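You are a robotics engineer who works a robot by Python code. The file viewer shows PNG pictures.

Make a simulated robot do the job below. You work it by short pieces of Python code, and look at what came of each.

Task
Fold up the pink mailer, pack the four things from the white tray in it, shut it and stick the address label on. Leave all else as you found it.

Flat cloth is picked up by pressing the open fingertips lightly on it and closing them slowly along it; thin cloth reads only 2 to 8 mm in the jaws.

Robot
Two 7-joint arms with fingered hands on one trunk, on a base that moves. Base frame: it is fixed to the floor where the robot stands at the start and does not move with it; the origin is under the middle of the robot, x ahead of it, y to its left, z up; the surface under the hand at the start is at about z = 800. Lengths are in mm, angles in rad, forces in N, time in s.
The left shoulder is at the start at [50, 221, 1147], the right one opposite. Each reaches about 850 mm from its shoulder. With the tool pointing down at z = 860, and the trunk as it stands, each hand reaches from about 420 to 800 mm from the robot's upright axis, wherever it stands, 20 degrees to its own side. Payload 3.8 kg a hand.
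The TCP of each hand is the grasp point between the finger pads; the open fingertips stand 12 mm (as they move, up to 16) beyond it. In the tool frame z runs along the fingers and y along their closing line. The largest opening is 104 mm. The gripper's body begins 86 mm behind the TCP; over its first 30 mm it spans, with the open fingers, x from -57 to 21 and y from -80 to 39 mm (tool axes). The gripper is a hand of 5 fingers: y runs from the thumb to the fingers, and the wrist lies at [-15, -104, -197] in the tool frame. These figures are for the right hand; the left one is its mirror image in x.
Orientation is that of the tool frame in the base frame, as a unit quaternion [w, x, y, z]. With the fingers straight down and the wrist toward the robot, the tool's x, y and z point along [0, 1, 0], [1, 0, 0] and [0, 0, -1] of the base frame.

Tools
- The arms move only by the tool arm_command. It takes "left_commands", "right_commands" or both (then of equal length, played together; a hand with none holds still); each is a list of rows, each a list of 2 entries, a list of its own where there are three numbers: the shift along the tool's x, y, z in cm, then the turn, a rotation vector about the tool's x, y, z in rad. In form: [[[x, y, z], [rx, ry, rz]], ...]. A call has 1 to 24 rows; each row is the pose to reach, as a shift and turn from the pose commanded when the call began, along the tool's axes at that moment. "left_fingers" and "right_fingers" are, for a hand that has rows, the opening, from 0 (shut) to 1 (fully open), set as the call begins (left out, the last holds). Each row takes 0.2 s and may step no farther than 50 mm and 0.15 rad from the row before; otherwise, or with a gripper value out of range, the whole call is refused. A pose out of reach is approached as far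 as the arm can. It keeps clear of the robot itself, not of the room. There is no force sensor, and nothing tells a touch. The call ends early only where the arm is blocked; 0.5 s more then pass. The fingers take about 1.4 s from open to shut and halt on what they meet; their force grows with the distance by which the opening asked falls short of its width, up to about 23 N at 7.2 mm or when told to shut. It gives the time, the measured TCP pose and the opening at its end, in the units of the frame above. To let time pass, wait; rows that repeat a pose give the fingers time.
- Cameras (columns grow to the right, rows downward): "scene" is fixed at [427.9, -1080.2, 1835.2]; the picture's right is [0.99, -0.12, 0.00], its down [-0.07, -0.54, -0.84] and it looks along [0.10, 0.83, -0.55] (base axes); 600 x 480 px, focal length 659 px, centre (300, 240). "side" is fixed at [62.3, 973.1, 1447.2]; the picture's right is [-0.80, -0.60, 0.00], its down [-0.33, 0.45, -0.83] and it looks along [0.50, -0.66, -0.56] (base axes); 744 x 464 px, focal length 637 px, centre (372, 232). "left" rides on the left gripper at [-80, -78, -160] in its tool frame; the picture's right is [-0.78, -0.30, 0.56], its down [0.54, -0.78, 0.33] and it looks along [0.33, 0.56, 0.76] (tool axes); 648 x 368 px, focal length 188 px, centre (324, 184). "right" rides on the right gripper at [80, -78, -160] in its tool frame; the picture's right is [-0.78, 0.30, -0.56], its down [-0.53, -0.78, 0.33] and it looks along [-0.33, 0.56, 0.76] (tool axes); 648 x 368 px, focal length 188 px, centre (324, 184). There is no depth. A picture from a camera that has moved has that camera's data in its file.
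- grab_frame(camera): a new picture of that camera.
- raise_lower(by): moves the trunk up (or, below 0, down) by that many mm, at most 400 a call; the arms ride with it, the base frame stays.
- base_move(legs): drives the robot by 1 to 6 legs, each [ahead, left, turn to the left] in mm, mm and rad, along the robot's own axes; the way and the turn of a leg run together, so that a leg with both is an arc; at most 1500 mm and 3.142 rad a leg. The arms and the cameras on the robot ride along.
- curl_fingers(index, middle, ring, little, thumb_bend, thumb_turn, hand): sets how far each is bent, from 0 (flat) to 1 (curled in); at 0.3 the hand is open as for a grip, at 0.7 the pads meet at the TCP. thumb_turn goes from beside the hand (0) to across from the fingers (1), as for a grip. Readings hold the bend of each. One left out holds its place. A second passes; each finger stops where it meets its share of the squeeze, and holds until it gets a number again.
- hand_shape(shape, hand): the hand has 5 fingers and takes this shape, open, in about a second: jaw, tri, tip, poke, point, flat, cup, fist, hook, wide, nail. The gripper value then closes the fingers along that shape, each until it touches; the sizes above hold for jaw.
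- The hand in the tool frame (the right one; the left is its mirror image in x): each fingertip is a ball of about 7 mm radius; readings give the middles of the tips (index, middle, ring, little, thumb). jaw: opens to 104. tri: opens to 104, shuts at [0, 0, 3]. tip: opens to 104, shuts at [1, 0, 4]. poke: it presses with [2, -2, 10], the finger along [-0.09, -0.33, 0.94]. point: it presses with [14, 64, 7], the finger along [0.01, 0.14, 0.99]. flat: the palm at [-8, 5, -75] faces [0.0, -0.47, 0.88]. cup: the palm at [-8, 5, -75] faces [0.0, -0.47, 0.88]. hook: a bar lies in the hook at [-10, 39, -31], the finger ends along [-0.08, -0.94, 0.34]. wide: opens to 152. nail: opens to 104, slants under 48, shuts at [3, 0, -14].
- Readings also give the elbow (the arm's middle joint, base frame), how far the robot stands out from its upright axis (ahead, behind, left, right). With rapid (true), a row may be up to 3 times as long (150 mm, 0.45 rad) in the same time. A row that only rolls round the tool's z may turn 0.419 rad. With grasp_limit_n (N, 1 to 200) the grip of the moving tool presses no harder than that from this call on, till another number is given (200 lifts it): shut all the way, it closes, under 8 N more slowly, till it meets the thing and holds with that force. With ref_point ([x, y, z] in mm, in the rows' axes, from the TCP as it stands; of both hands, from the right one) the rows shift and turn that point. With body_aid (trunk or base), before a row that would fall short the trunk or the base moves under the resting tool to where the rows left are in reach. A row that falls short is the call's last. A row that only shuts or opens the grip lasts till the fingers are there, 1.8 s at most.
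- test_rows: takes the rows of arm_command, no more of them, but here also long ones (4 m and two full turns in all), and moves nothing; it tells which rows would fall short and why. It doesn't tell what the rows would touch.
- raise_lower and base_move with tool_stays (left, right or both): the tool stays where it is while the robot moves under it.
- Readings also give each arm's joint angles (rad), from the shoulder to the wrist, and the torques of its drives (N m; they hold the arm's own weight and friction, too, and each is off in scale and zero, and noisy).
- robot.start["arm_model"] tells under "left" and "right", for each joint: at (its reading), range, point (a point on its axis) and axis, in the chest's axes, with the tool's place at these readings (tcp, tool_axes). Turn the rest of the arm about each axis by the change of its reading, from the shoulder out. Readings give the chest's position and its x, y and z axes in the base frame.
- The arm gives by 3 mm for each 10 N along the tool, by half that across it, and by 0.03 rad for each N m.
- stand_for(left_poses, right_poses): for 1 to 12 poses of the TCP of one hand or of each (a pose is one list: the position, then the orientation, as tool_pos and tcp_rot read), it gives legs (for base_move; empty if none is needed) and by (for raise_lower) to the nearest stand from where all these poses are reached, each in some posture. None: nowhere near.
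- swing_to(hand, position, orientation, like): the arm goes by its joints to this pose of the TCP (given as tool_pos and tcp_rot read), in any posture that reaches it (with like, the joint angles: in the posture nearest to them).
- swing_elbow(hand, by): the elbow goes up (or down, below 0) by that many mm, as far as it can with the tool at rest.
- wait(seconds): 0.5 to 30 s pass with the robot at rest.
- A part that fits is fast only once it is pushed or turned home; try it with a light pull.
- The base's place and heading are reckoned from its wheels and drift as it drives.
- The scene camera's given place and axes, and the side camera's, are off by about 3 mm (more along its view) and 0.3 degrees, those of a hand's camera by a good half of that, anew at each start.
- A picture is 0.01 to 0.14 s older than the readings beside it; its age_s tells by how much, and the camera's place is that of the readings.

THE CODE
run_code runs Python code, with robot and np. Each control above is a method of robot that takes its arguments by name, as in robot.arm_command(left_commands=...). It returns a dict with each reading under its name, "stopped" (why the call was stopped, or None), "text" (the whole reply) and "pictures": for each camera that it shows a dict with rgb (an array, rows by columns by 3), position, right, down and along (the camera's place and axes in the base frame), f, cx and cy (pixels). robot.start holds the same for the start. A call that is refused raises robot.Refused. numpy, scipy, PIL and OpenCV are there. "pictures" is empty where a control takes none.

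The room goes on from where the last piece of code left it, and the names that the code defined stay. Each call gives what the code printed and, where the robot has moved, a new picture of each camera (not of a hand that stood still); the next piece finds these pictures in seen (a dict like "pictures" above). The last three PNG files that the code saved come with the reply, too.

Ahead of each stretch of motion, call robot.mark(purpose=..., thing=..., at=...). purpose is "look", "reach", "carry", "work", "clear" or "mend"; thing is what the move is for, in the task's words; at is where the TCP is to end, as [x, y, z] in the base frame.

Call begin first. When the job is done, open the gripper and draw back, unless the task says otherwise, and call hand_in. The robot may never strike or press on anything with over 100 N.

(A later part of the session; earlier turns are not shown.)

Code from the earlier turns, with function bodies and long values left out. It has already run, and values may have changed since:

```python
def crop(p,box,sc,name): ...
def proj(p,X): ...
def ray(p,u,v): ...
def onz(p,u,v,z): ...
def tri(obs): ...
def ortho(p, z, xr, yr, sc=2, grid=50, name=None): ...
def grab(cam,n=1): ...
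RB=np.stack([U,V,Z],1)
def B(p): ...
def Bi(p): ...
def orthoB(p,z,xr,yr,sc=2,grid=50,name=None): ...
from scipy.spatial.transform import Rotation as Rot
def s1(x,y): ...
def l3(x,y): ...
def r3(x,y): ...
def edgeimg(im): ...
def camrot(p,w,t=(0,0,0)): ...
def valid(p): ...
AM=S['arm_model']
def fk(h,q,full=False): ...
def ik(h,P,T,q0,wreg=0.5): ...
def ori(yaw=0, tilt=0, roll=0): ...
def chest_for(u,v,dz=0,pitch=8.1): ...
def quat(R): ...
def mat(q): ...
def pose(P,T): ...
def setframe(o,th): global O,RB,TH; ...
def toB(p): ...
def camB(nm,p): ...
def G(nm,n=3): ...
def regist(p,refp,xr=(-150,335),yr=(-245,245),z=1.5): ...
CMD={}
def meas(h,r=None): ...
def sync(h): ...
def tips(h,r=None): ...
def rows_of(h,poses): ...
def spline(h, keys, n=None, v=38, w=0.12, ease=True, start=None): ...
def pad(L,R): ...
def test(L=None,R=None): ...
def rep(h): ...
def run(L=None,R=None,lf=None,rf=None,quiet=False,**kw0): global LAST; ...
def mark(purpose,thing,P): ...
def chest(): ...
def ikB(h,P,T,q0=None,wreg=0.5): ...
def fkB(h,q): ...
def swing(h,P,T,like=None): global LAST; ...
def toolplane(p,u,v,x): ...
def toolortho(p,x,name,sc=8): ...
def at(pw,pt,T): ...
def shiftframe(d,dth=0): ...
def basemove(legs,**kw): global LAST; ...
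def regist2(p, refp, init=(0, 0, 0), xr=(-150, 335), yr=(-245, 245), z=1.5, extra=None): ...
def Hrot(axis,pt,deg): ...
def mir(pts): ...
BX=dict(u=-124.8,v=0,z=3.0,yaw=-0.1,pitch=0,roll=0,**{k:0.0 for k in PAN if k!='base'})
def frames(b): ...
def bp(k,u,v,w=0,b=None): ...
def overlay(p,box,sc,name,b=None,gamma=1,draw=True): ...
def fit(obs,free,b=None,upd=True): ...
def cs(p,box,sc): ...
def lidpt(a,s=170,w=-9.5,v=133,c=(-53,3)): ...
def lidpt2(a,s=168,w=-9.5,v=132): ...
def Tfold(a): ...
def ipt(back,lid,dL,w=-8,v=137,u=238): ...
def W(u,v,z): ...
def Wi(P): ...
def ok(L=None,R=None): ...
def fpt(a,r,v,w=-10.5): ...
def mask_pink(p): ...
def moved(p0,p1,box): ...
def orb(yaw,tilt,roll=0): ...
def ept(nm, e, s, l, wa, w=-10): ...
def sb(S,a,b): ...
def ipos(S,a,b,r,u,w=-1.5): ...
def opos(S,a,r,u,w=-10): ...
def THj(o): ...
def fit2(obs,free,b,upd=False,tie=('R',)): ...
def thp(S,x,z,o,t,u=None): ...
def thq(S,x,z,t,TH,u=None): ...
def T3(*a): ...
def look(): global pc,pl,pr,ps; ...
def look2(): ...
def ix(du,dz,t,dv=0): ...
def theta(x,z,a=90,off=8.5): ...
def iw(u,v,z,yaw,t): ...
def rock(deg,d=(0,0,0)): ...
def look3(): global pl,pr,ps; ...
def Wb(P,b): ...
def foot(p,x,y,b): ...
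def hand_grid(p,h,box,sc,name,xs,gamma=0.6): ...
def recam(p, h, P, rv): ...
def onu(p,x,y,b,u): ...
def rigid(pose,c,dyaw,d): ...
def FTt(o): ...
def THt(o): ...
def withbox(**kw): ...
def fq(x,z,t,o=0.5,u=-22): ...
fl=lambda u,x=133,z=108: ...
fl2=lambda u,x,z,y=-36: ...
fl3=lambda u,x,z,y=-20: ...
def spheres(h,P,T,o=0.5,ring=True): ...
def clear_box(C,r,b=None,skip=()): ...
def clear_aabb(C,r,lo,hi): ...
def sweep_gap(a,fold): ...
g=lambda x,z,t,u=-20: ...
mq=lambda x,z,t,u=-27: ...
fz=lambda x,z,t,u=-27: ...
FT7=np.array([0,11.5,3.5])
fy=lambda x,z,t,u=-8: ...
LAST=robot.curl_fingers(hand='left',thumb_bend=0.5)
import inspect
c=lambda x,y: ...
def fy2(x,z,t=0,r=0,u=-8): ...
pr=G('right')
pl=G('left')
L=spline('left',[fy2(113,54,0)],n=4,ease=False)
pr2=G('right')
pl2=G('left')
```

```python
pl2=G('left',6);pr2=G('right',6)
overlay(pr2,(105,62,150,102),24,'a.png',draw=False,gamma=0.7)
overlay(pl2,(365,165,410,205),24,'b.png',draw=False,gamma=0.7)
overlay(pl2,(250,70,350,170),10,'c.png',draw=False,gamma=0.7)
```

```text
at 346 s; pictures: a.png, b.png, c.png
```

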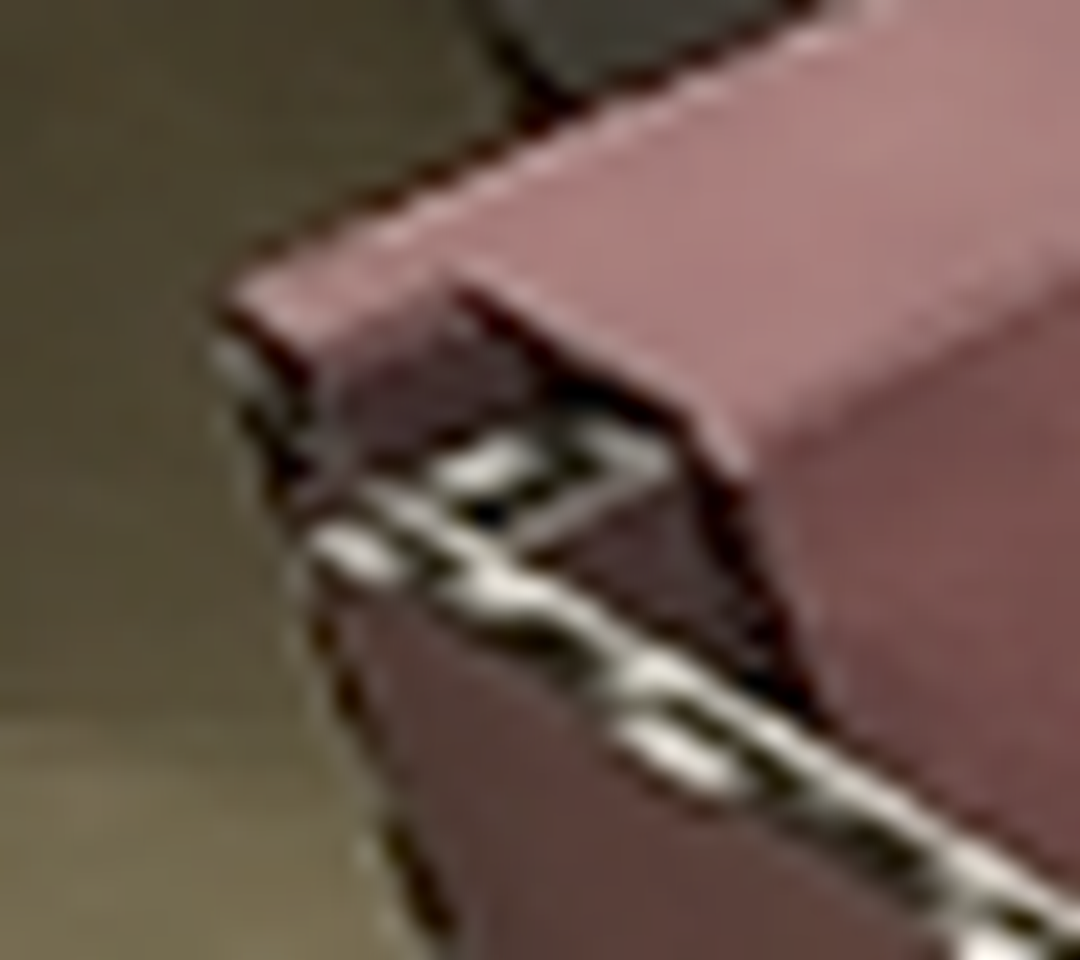

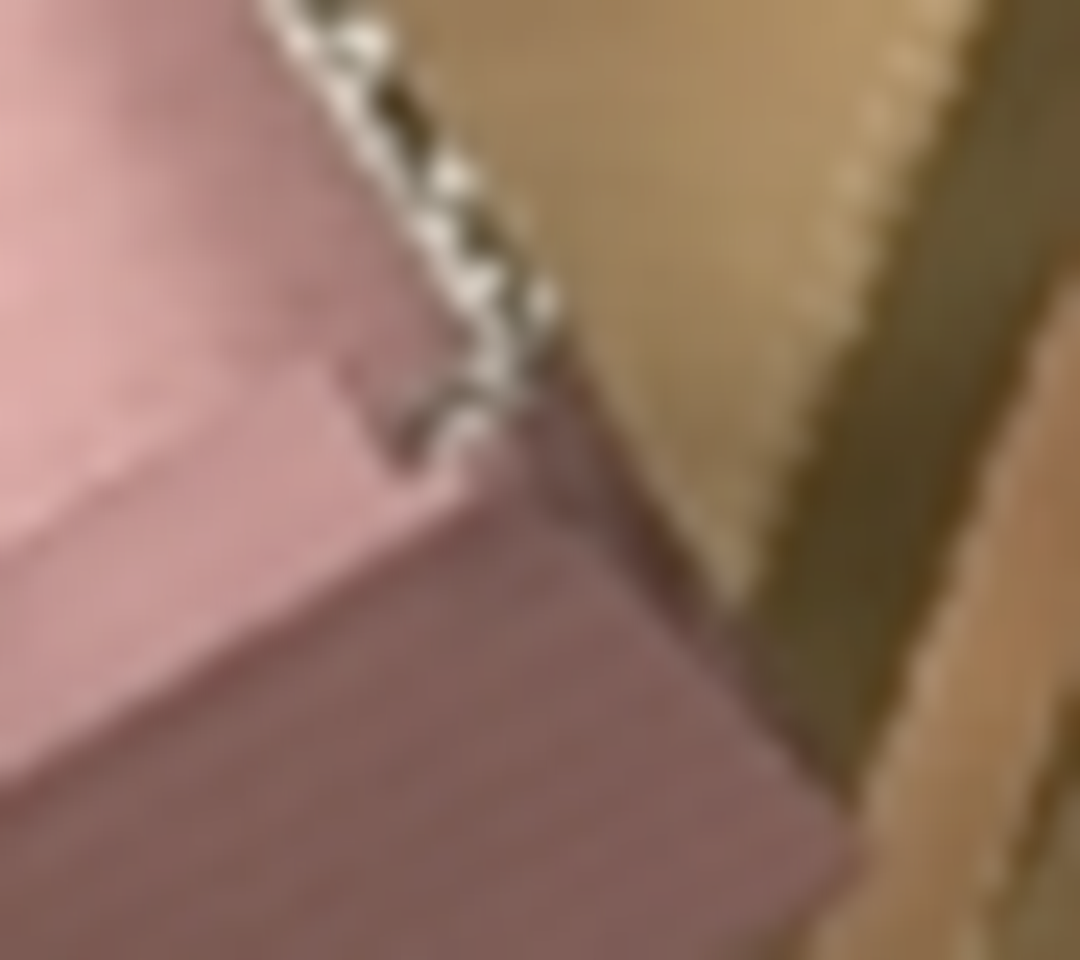

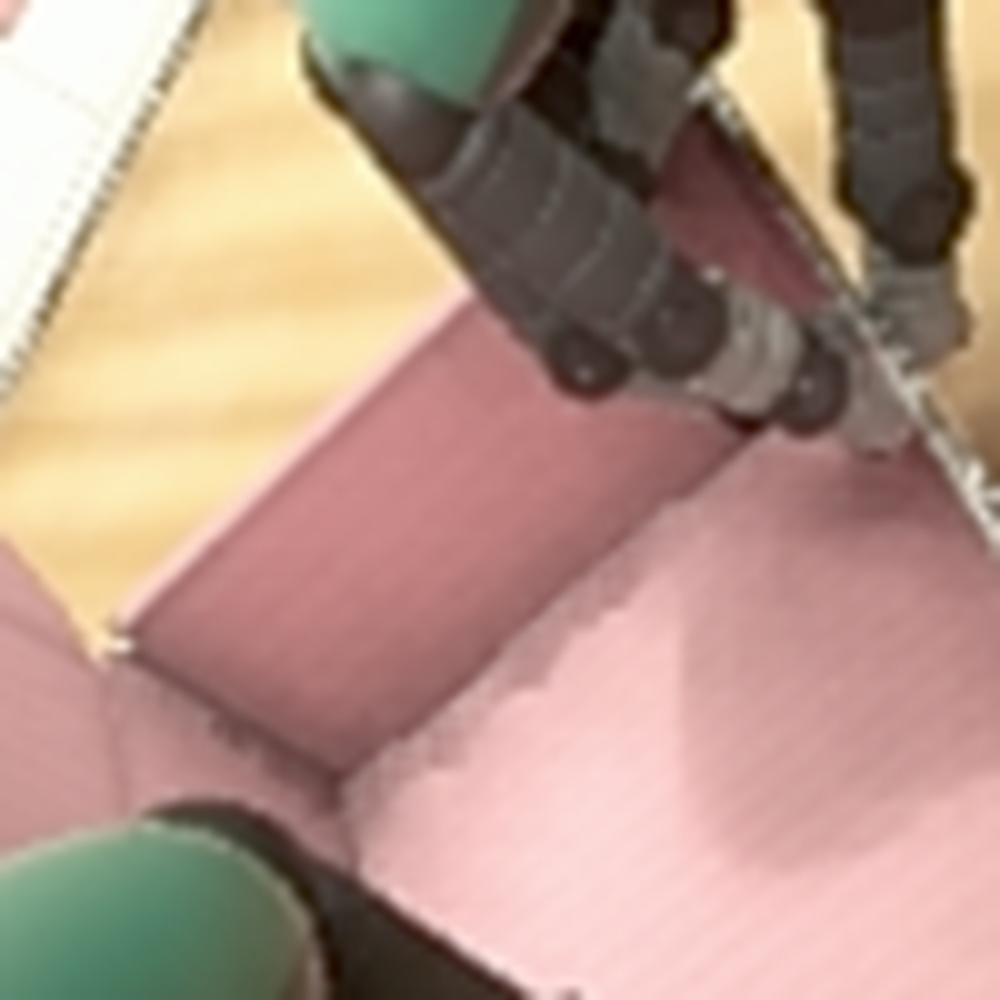

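```python
BX.update(oL=90,sL=90,iL=90)
ps=G('scene',6);pd=G('side',6)
overlay(ps,(300,295,520,425),5.5,'a.png',draw=False)
overlay(pd,(265,110,515,190),5,'b.png',draw=False)
overlay(pd,(30,15,280,260),4.5,'c.png',draw=False)
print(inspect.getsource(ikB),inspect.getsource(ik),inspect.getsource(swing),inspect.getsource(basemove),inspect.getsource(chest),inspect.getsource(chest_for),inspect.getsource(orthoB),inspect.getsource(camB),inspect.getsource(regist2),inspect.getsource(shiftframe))
```

```text
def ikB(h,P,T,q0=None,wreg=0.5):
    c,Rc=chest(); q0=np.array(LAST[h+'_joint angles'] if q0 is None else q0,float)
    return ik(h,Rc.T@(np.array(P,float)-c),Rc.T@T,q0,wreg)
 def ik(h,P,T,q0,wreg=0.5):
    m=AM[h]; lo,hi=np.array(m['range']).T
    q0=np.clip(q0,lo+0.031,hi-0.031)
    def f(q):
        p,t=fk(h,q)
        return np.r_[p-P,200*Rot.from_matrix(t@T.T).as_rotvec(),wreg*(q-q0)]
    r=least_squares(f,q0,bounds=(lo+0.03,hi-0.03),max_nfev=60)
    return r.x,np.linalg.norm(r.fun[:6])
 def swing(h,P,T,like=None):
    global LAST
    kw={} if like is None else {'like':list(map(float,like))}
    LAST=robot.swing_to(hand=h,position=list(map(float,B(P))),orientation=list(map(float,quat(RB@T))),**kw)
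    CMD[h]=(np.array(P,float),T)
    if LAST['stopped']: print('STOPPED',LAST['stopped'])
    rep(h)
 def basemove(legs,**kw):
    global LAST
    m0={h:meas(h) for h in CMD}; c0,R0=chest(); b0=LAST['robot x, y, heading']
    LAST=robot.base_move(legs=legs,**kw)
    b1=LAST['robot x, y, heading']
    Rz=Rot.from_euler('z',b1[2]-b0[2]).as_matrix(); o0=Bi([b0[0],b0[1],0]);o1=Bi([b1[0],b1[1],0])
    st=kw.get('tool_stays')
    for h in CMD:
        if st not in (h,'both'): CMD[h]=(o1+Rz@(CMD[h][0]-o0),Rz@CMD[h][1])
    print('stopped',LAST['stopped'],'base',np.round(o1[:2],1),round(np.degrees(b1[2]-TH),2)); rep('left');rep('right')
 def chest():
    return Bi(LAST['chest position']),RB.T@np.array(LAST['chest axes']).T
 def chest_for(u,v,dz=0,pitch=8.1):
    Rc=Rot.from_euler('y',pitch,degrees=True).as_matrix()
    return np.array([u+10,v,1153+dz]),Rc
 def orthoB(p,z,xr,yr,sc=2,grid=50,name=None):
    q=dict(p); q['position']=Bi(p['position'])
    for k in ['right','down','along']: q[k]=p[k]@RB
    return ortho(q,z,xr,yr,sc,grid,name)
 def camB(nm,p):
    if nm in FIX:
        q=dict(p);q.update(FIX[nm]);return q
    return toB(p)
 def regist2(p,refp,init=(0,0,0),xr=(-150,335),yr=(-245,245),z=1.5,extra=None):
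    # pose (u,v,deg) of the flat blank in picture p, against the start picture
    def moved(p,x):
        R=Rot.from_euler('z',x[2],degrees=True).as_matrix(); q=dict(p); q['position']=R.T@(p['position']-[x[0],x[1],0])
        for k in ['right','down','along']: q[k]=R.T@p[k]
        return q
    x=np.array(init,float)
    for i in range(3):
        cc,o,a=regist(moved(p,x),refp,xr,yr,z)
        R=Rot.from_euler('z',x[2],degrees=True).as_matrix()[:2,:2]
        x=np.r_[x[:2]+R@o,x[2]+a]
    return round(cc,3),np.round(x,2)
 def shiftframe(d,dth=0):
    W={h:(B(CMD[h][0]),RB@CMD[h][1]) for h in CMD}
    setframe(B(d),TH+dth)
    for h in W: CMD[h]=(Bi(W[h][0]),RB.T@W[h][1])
at 346 s; pictures: a.png, b.png, c.png
```

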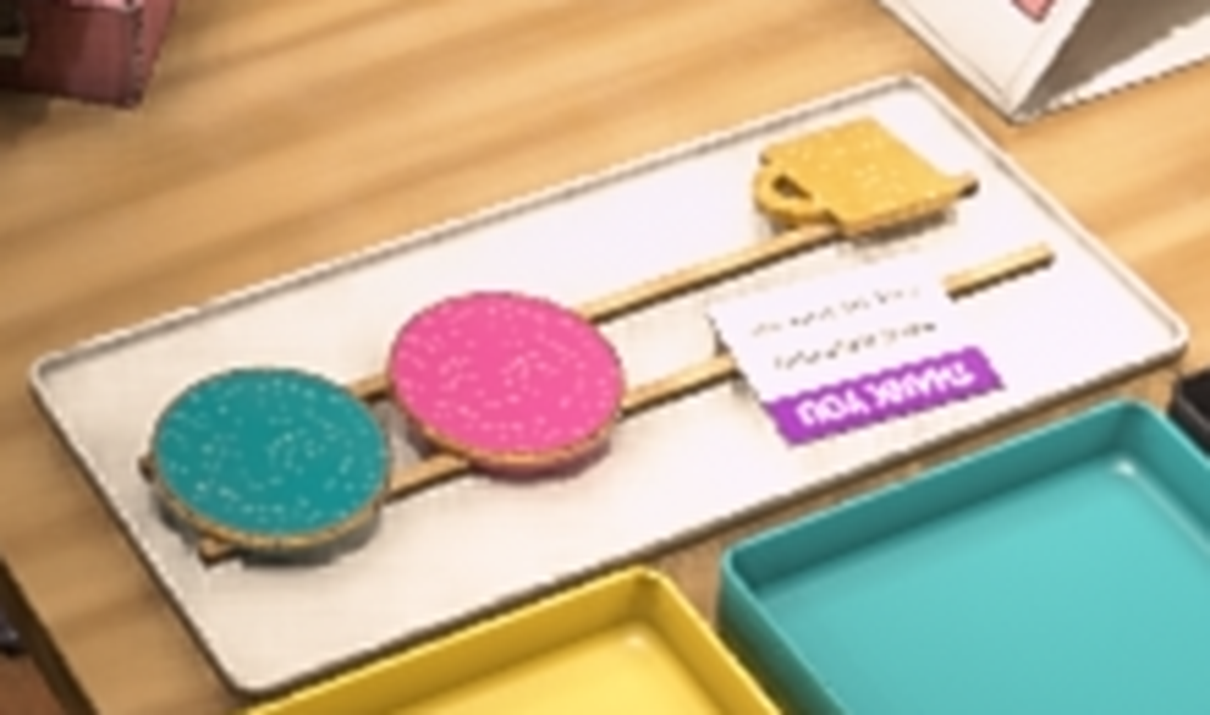

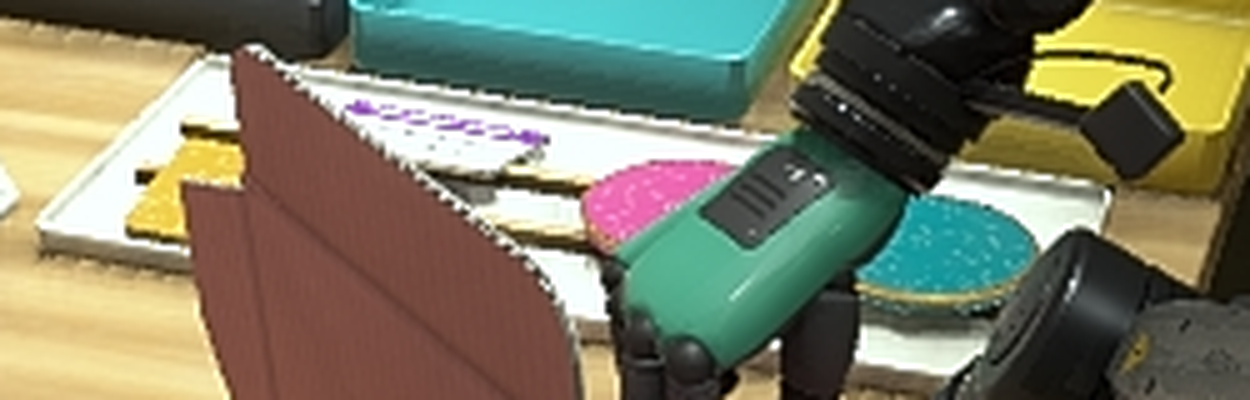

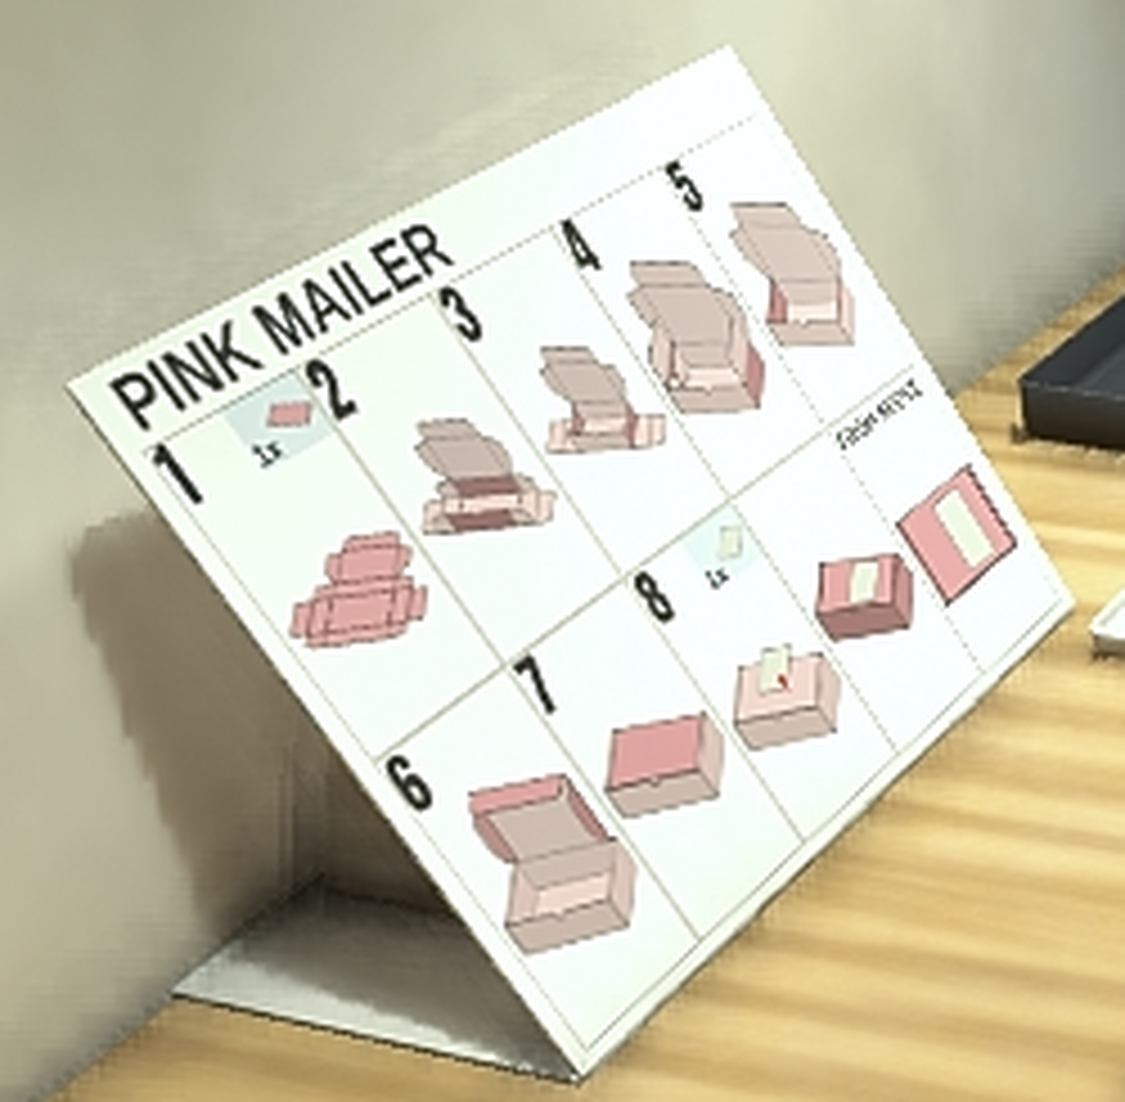

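```python
print(np.round(AM['right']['range'],2))
c0,Rc0=chest(); print(c0)
def iksol(h,P,T,du=0,dv=0,dz=0,q0=None,n=1):
    q0=np.array(LAST[h+'_joint angles'] if q0 is None else q0,float)
    c0,Rc0=chest(); c=c0+[du,dv,dz]
    q,e=ik(h,Rc0.T@(np.array(P,float)-c),Rc0.T@T,q0,0.5)
    q,e=ik(h,Rc0.T@(np.array(P,float)-c),Rc0.T@T,q,0.05)
    lo,hi=np.array(AM[h]['range']).T
    return q,e,np.minimum(q-lo,hi-q).min()
for du in (0,60,120):
  for nm,P in dict(teal=(-53,-346,20),pink=(53,-346,20),card=(180,-390,10),mug=(255,-300,12),box=(-20,0,20),boxup=(-20,0,110)).items():
    s=''
    for y in (-110,-90,-65,-45,-20,0,20,45,65,90):
        q,e,m=iksol('right',P,ori(y,0),du); s+=f' {y}:{e:.0f}/{m:.2f}'
    print(du,nm,s)
```

```text
[[-1.15  2.97]
 [-0.4   2.57]
 [-2.57  2.57]
 [ 0.03  2.51]
 [-2.86  2.86]
 [-2.01  2.01]
 [-3.    3.  ]]
[-619.26339898   -3.12461417  423.2       ]
0 teal  -110:0/0.08 -90:0/0.12 -65:0/0.40 -45:0/0.56 -20:0/0.67 0:0/0.66 20:0/0.41 45:0/0.70 65:0/0.58 90:0/0.32
0 pink  -110:42/0.16 -90:19/0.16 -65:0/0.24 -45:0/0.32 -20:0/0.44 0:0/0.40 20:0/0.68 45:11/0.15 65:34/0.16 90:62/0.16
0 card  -110:133/0.16 -90:112/0.16 -65:88/0.16 -45:74/0.16 -20:68/0.16 0:72/0.16 20:85/0.16 45:108/0.16 65:129/0.16 90:155/0.16
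0 mug  -110:184/0.16 -90:164/0.16 -65:141/0.16 -45:127/0.16 -20:117/0.16 0:119/0.16 20:128/0.16 45:147/0.16 65:166/0.16 90:190/0.16
0 box  -110:50/0.03 -90:30/0.03 -65:2/0.03 -45:0/0.22 -20:0/0.45 0:0/0.60 20:0/0.65 45:0/0.50 65:0/0.68 90:0/0.31
0 boxup  -110:36/0.03 -90:16/0.03 -65:0/0.15 -45:0/0.28 -20:0/0.46 0:0/0.58 20:0/0.60 45:0/0.52 65:0/0.76 90:0/0.61
60 teal  -110:0/0.07 -90:0/0.21 -65:0/0.49 -45:0/0.59 -20:0/0.67 0:0/0.68 20:0/0.47 45:0/0.70 65:0/0.59 90:0/0.56
60 pink  -110:4/0.16 -90:0/0.16 -65:0/0.30 -45:0/0.49 -20:0/0.62 0:0/0.56 20:0/0.56 45:0/0.66 65:0/0.35 90:26/0.16
60 card  -110:91/0.16 -90:69/0.16 -65:44/0.16 -45:28/0.16 -20:21/0.16 0:27/0.16 20:42/0.16 45:67/0.16 65:89/0.08 90:116/0.16
60 mug  -110:140/0.16 -90:119/0.16 -65:94/0.16 -45:78/0.16 -20:68/0.16 0:70/0.16 20:80/0.16 45:101/0.16 65:122/0.16 90:148/0.16
60 box  -110:17/0.03 -90:0/0.03 -65:0/0.21 -45:0/0.35 -20:0/0.56 0:0/0.64 20:0/0.71 45:0/0.61 65:0/0.61 90:0/0.74
60 boxup  -110:3/0.03 -90:0/0.10 -65:0/0.24 -45:0/0.37 -20:0/0.55 0:0/0.64 20:0/0.66 45:0/0.56 65:0/0.62 90:0/0.80
120 teal  -110:0/0.16 -90:0/0.34 -65:0/0.52 -45:0/0.51 -20:0/0.48 0:0/0.52 20:0/0.51 45:0/0.55 65:0/0.61 90:0/0.56
120 pink  -110:0/0.09 -90:0/0.17 -65:0/0.43 -45:0/0.57 -20:0/0.68 0:0/0.67 20:0/0.40 45:0/0.71 65:0/0.58 90:0/0.58
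120 card  -110:51/0.16 -90:28/0.16 -65:1/0.16 -45:0/0.29 -20:0/0.36 0:0/0.59 20:1/0.16 45:29/0.15 65:52/0.07 90:78/0.16
120 mug  -110:99/0.16 -90:77/0.16 -65:50/0.16 -45:32/0.16 -20:21/0.16 0:23/0.16 20:35/0.16 45:58/0.16 65:80/0.16 90:108/0.16
120 box  -110:0/0.10 -90:0/0.16 -65:0/0.23 -45:0/0.41 -20:0/0.56 0:0/0.59 20:0/0.70 45:0/0.73 65:0/0.46 90:0/0.75
120 boxup  -110:0/0.08 -90:0/0.15 -65:0/0.25 -45:0/0.41 -20:0/0.58 0:0/0.58 20:0/0.59 45:0/0.64 65:0/0.51 90:0/0.76
at 346 s; pictures: none, as the robot has not moved
```

```python
def pq(P,T): return list(map(float,B(P)))+list(map(float,quat(RB@T)))
for ps_ in ([pq((255,-300,12),ori(-20,0))],[pq((255,-300,12),ori(-20,0)),pq((180,-390,10),ori(-80,0)),pq((-20,0,20),ori(-50,0))],[pq((255,-300,12),ori(-80,0)),pq((180,-390,10),ori(-80,0)),pq((-20,0,20),ori(-50,0))]):
    print(robot.stand_for(right_poses=ps_)['text'])
pl=G('left');pr=G('right')
overlay(pl,(400,0,648,368),3,'a.png',draw=False,gamma=0.6)
overlay(pr,(0,0,240,368),3,'b.png',draw=False,gamma=0.6)
overlay(ps,(0,150,360,480),3,'c.png',draw=False,gamma=0.6)
```

```text
legs: [[225.0, 0.0, 0.0]]
by: -100.0
legs: [[225.0, 0.0, 0.0]]
by: -100.0
legs: [[225.0, 0.0, 0.0]]
by: -200.0
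at 346 s; pictures: scene, side, a.png, b.png, c.png
```

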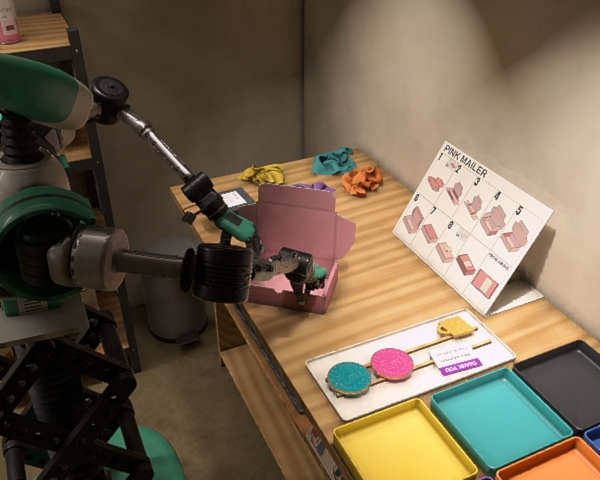

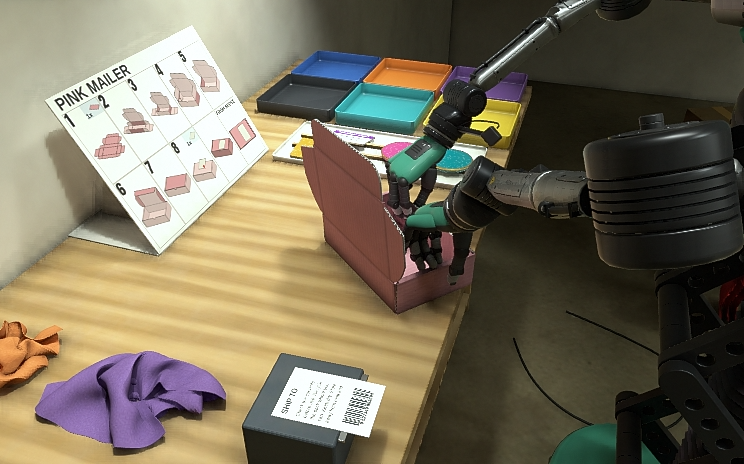

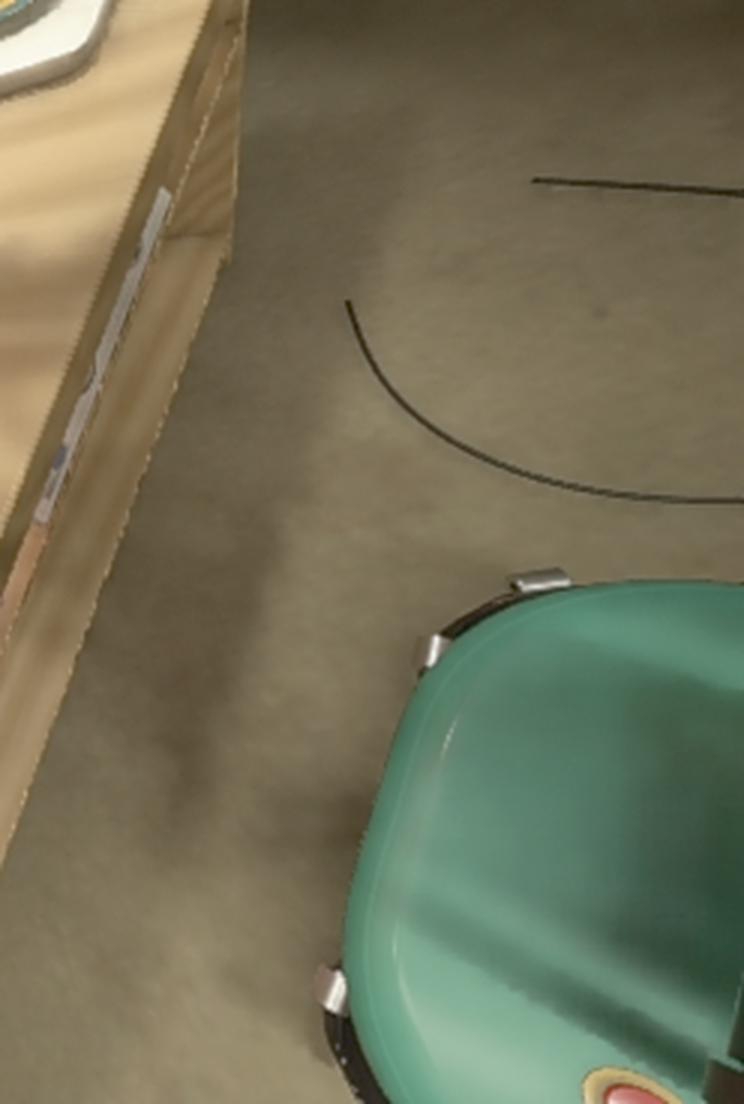

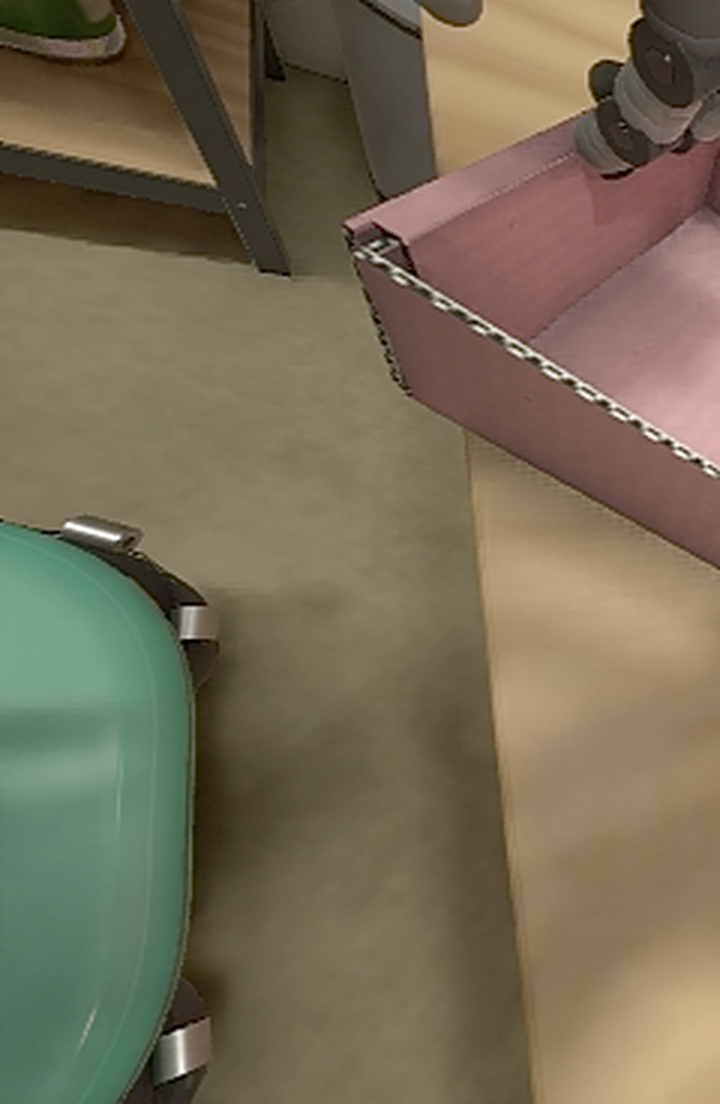

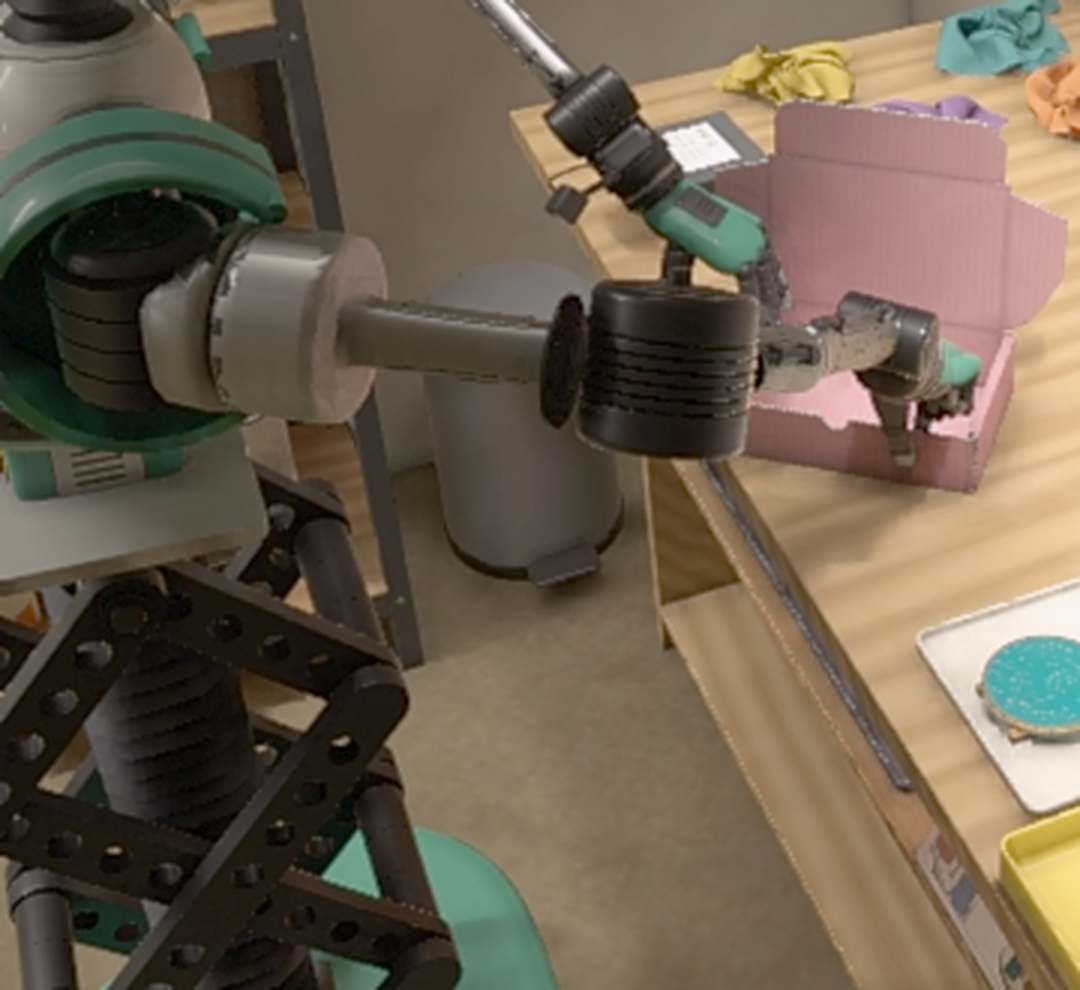

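```python
def onv(p,x,y,v):
    d=ray(p,x,y); return p['position']+d*(v-p['position'][1])/d[1]
print(tri([(pl,400+432/3,650/3),(pr,185/3,1050/3)]))
print(tri([(pl,400+330/3,990/3),(pr,198/3,622/3)]))
for v in (-150,-110,-70):
    print(v,[np.round(onv(ps,x/3,150+y/3,v)) for x,y in [(408,690),(460,960),(268,520)]])
print('shelf edge',[np.round(onz(ps,x/3,150+y/3,z)) for x,y in [(665,610),(850,980)] for z in (-700,-720)], np.round(onz(ps,665/3,150+648/3,-800)))
for du,dz in ((120,0),(120,-70),(120,-140),(150,-70),(150,-140),(180,-70)):
  for nm,P in dict(teal=(-53,-346,20),card=(180,-390,10),mug=(255,-300,12),box=(-20,0,20),boxup=(-20,0,110)).items():
    s=''
    for y in (-110,-90,-65,-45,-20,0,20,45,65,90):
        q,e,m=iksol('right',P,ori(y,0),du,0,dz); s+=f' {y}:{e:.0f}/{m:.2f}'
    print(du,dz,nm,s)
```

```text
(array([-390.54528795, -176.74930745, -622.57590954]), [array([-0.8,  0.1]), array([-1.1,  0.9])])
(array([-391.19636015,  175.14661012, -626.49454553]), [array([-0.3, -0.1]), array([-0.3,  0.2])])
-150 [array([-472., -150.,    9.]), array([-473., -150., -292.]), array([-539., -150.,  193.])]
-110 [array([-469., -110.,  -29.]), array([-470., -110., -341.]), array([-538., -110.,  162.])]
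-70 [array([-465.,  -70.,  -67.]), array([-466.,  -70., -390.]), array([-536.,  -70.,  130.])]
shelf edge [array([ -77.,  597., -700.]), array([ -72.,  618., -720.]), array([ -82.,  -12., -700.]), array([ -76.,    2., -720.])] [ -72.  633. -800.]
120 0 teal  -110:0/0.16 -90:0/0.34 -65:0/0.52 -45:0/0.51 -20:0/0.48 0:0/0.52 20:0/0.51 45:0/0.55 65:0/0.61 90:0/0.56
120 0 card  -110:51/0.16 -90:28/0.16 -65:1/0.16 -45:0/0.29 -20:0/0.36 0:0/0.59 20:1/0.16 45:29/0.15 65:52/0.07 90:78/0.16
120 0 mug  -110:99/0.16 -90:77/0.16 -65:50/0.16 -45:32/0.16 -20:21/0.16 0:23/0.16 20:35/0.16 45:58/0.16 65:80/0.16 90:108/0.16
120 0 box  -110:0/0.10 -90:0/0.16 -65:0/0.23 -45:0/0.41 -20:0/0.56 0:0/0.59 20:0/0.70 45:0/0.73 65:0/0.46 90:0/0.75
120 0 boxup  -110:0/0.08 -90:0/0.15 -65:0/0.25 -45:0/0.41 -20:0/0.58 0:0/0.58 20:0/0.59 45:0/0.64 65:0/0.51 90:0/0.76
120 -70 teal  -110:0/0.08 -90:0/0.33 -65:0/0.47 -45:0/0.38 -20:0/0.35 0:0/0.40 20:0/0.49 45:0/0.58 65:0/0.65 90:0/0.60
120 -70 card  -110:38/0.16 -90:14/0.16 -65:0/0.24 -45:0/0.30 -20:0/0.37 0:0/0.49 20:0/0.64 45:15/0.16 65:38/0.16 90:66/0.16
120 -70 mug  -110:86/0.14 -90:63/0.16 -65:35/0.16 -45:17/0.16 -20:5/0.16 0:7/0.16 20:20/0.16 45:44/0.14 65:67/0.16 90:95/0.16
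120 -70 box  -110:0/0.08 -90:0/0.18 -65:0/0.28 -45:0/0.46 -20:0/0.58 0:0/0.64 20:0/0.60 45:0/0.67 65:0/0.49 90:0/0.76
120 -70 boxup  -110:0/0.10 -90:0/0.18 -65:0/0.38 -45:0/0.43 -20:0/0.56 0:0/0.56 20:0/0.53 45:0/0.59 65:0/0.58 90:0/0.81
120 -140 teal  -110:0/0.03 -90:0/0.30 -65:0/0.36 -45:0/0.30 -20:0/0.27 0:0/0.32 20:0/0.42 45:0/0.59 65:0/0.69 90:0/0.62
120 -140 card  -110:30/0.16 -90:6/0.16 -65:0/0.23 -45:0/0.30 -20:0/0.37 0:0/0.48 20:0/0.75 45:6/0.16 65:31/0.16 90:59/0.16
120 -140 mug  -110:79/0.16 -90:55/0.16 -65:26/0.16 -45:8/0.16 -20:0/0.42 0:0/0.32 20:11/0.16 45:35/0.16 65:59/0.16 90:88/0.16
120 -140 box  -110:0/0.09 -90:0/0.19 -65:0/0.27 -45:0/0.48 -20:0/0.57 0:0/0.57 20:0/0.54 45:0/0.60 65:0/0.56 90:0/0.79
120 -140 boxup  -110:0/0.11 -90:0/0.18 -65:0/0.30 -45:0/0.43 -20:0/0.52 0:0/0.55 20:0/0.52 45:0/0.58 65:0/0.68 90:0/0.77
150 -70 teal  -110:0/0.09 -90:0/0.34 -65:0/0.36 -45:0/0.28 -20:0/0.25 0:0/0.30 20:0/0.40 45:0/0.56 65:0/0.60 90:0/0.62
150 -70 card  -110:18/0.16 -90:0/0.24 -65:0/0.24 -45:0/0.38 -20:0/0.46 0:0/0.40 20:0/0.72 45:0/0.42 65:20/0.16 90:48/0.16
150 -70 mug  -110:66/0.16 -90:42/0.16 -65:14/0.16 -45:0/0.31 -20:0/0.35 0:0/0.51 20:0/0.32 45:24/0.16 65:47/0.16 90:76/0.16
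150 -70 box  -110:0/0.03 -90:0/0.14 -65:0/0.32 -45:0/0.46 -20:0/0.51 0:0/0.54 20:0/0.51 45:0/0.56 65:0/0.51 90:0/0.70
150 -70 boxup  -110:0/0.05 -90:0/0.19 -65:0/0.28 -45:0/0.44 -20:0/0.55 0:0/0.46 20:0/0.42 45:0/0.47 65:0/0.56 90:0/0.76
150 -140 teal  -110:0/0.07 -90:0/0.22 -65:0/0.28 -45:0/0.20 -20:0/0.17 0:0/0.22 20:0/0.32 45:0/0.49 65:0/0.64 90:0/0.65
150 -140 card  -110:10/0.16 -90:0/0.20 -65:0/0.23 -45:0/0.37 -20:0/0.44 0:0/0.44 20:0/0.67 45:0/0.64 65:12/0.16 90:41/0.16
150 -140 mug  -110:58/0.16 -90:34/0.16 -65:6/0.16 -45:0/0.30 -20:0/0.36 0:0/0.49 20:0/0.58 45:15/0.16 65:39/0.16 90:69/0.16
150 -140 box  -110:0/0.06 -90:0/0.16 -65:0/0.32 -45:0/0.47 -20:0/0.54 0:0/0.47 20:0/0.44 45:0/0.48 65:0/0.54 90:0/0.75
150 -140 boxup  -110:0/0.08 -90:0/0.18 -65:0/0.33 -45:0/0.47 -20:0/0.53 0:0/0.45 20:0/0.42 45:0/0.47 65:0/0.57 90:0/0.75
180 -70 teal  -110:0/0.09 -90:0/0.29 -65:0/0.25 -45:0/0.18 -20:0/0.16 0:0/0.21 20:0/0.31 45:0/0.47 65:0/0.58 90:0/0.62
180 -70 card  -110:0/0.29 -90:0/0.15 -65:0/0.29 -45:0/0.45 -20:0/0.53 0:0/0.42 20:0/0.63 45:0/0.64 65:3/0.16 90:30/0.16
180 -70 mug  -110:46/0.16 -90:22/0.16 -65:0/0.26 -45:0/0.29 -20:0/0.39 0:0/0.40 20:0/0.69 45:4/0.16 65:28/0.16 90:57/0.16
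180 -70 box  -110:5/0.03 -90:2/0.03 -65:0/0.25 -45:0/0.41 -20:0/0.44 0:0/0.45 20:0/0.41 45:0/0.45 65:0/0.54 90:0/0.64
180 -70 boxup  -110:0/0.03 -90:0/0.14 -65:0/0.30 -45:0/0.43 -20:0/0.46 0:0/0.36 20:0/0.32 45:0/0.36 65:0/0.46 90:0/0.63
at 346 s; pictures: none, as the robot has not moved
```

```python
Pl,Tl=CMD['left']
L=spline('left',[(Pl+[0,0,22],Tl),(Pl+[-15,25,75],Tl),(np.array([-195,230,170.]),ori(-20,5)),(np.array([-205,290,190.]),ori(-10,10))],v=30)
P0,T0=CMD['right']; P0=P0+[0,0,6.5]; cB=np.array([BX['u'],BX['v'],0]); dB=np.array([5,0,0])-cB
keys=[rigid((P0,T0),cB,-51*s,dB*s) for s in (0.25,0.5,0.75,1)]
R=[CMD['right']]*2+[(P0,T0)]*2
R+=spline('right',keys,v=16,w=0.085,start=R[-1])
print(len(L),len(R),np.round(R[-1][0]))
# clearance of the left hand to the turning box
mn=[]
for i,(l,r) in enumerate(zip(*pad(L,R))):
    a=np.degrees(Rot.from_matrix(r[1]@T0.T).as_rotvec()[2]); s=a/-51
    b=dict(BX,yaw=BX['yaw']+a,u=cB[0]+dB[0]*s,v=cB[1]+dB[1]*s)
    C,r_=spheres('left',*l,0.3,False); mn.append(round(clear_box(C,r_,b)[0]))
print(mn)
mark('carry','pink mailer',R[-1][0])
if ok(L,R): run(L,R)
ps=G('scene');pd=G('side');pr=G('right');pl=G('left')
BX.update(u=5,v=0,yaw=0)
overlay(pr,(0,0,648,368),2,'a.png');overlay(pd,(250,90,520,340),4,'b.png');overlay(pl,(0,0,648,368),2,'c.png')
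```

```text
11 16 [-68. -60.  40.]
[0, 24, 32, 24, 21, 46, 80, 116, 151, 183, 208, 223, 222, 223, 225, 227]
EXTRA ["left joints allow a turn about the tool's z of: [3.665, -2.094]", "right joints allow a turn about the tool's z of: [1.92, -0.698]"]
left P [-204.4  291.2  189.3] err [ 0.6  1.2 -0.7] rot [-0.005  0.006 -0.002] w 32.0 elbow [-614.  510.  396.]
   q [1.965, 1.794, -2.086, 2.435, 0.885, -0.805, 0.705] tau [5.57, -3.78, 4.47, 1.57, -0.77, 0.62, 0.15]
   tips tool [[-4.1, 12.9, 3.8], [11.9, 12.5, 2.8], [28.7, 12.7, 1.0], [43.1, 42.0, -12.1], [4.9, -32.8, 2.5]]
   index [-191.9  284.8  187.8] thumb [-234.9  301.6  181.3]
right P [-70.1 -61.   39.9] err [-2.3 -1.1  0.4] rot [-0.002 -0.003  0.002] w 0.0 elbow [-317. -344.  362.]
   q [1.438, 0.531, -1.866, 1.66, 0.6, -1.063, 1.55] tau [17.28, 0.23, 10.31, 1.34, -0.52, 0.06, 0.24]
   tips tool [[10.7, 4.1, 3.8], [-8.3, 4.4, 3.0], [-24.7, -4.2, -64.9], [-38.0, -6.0, -70.9], [-0.3, -8.4, 1.9]]
   index [-65.7 -50.4  36.2] thumb [-78.4 -61.2  37.7]
at 350 s; pictures: scene, right, left, side, a.png, b.png, c.png
```

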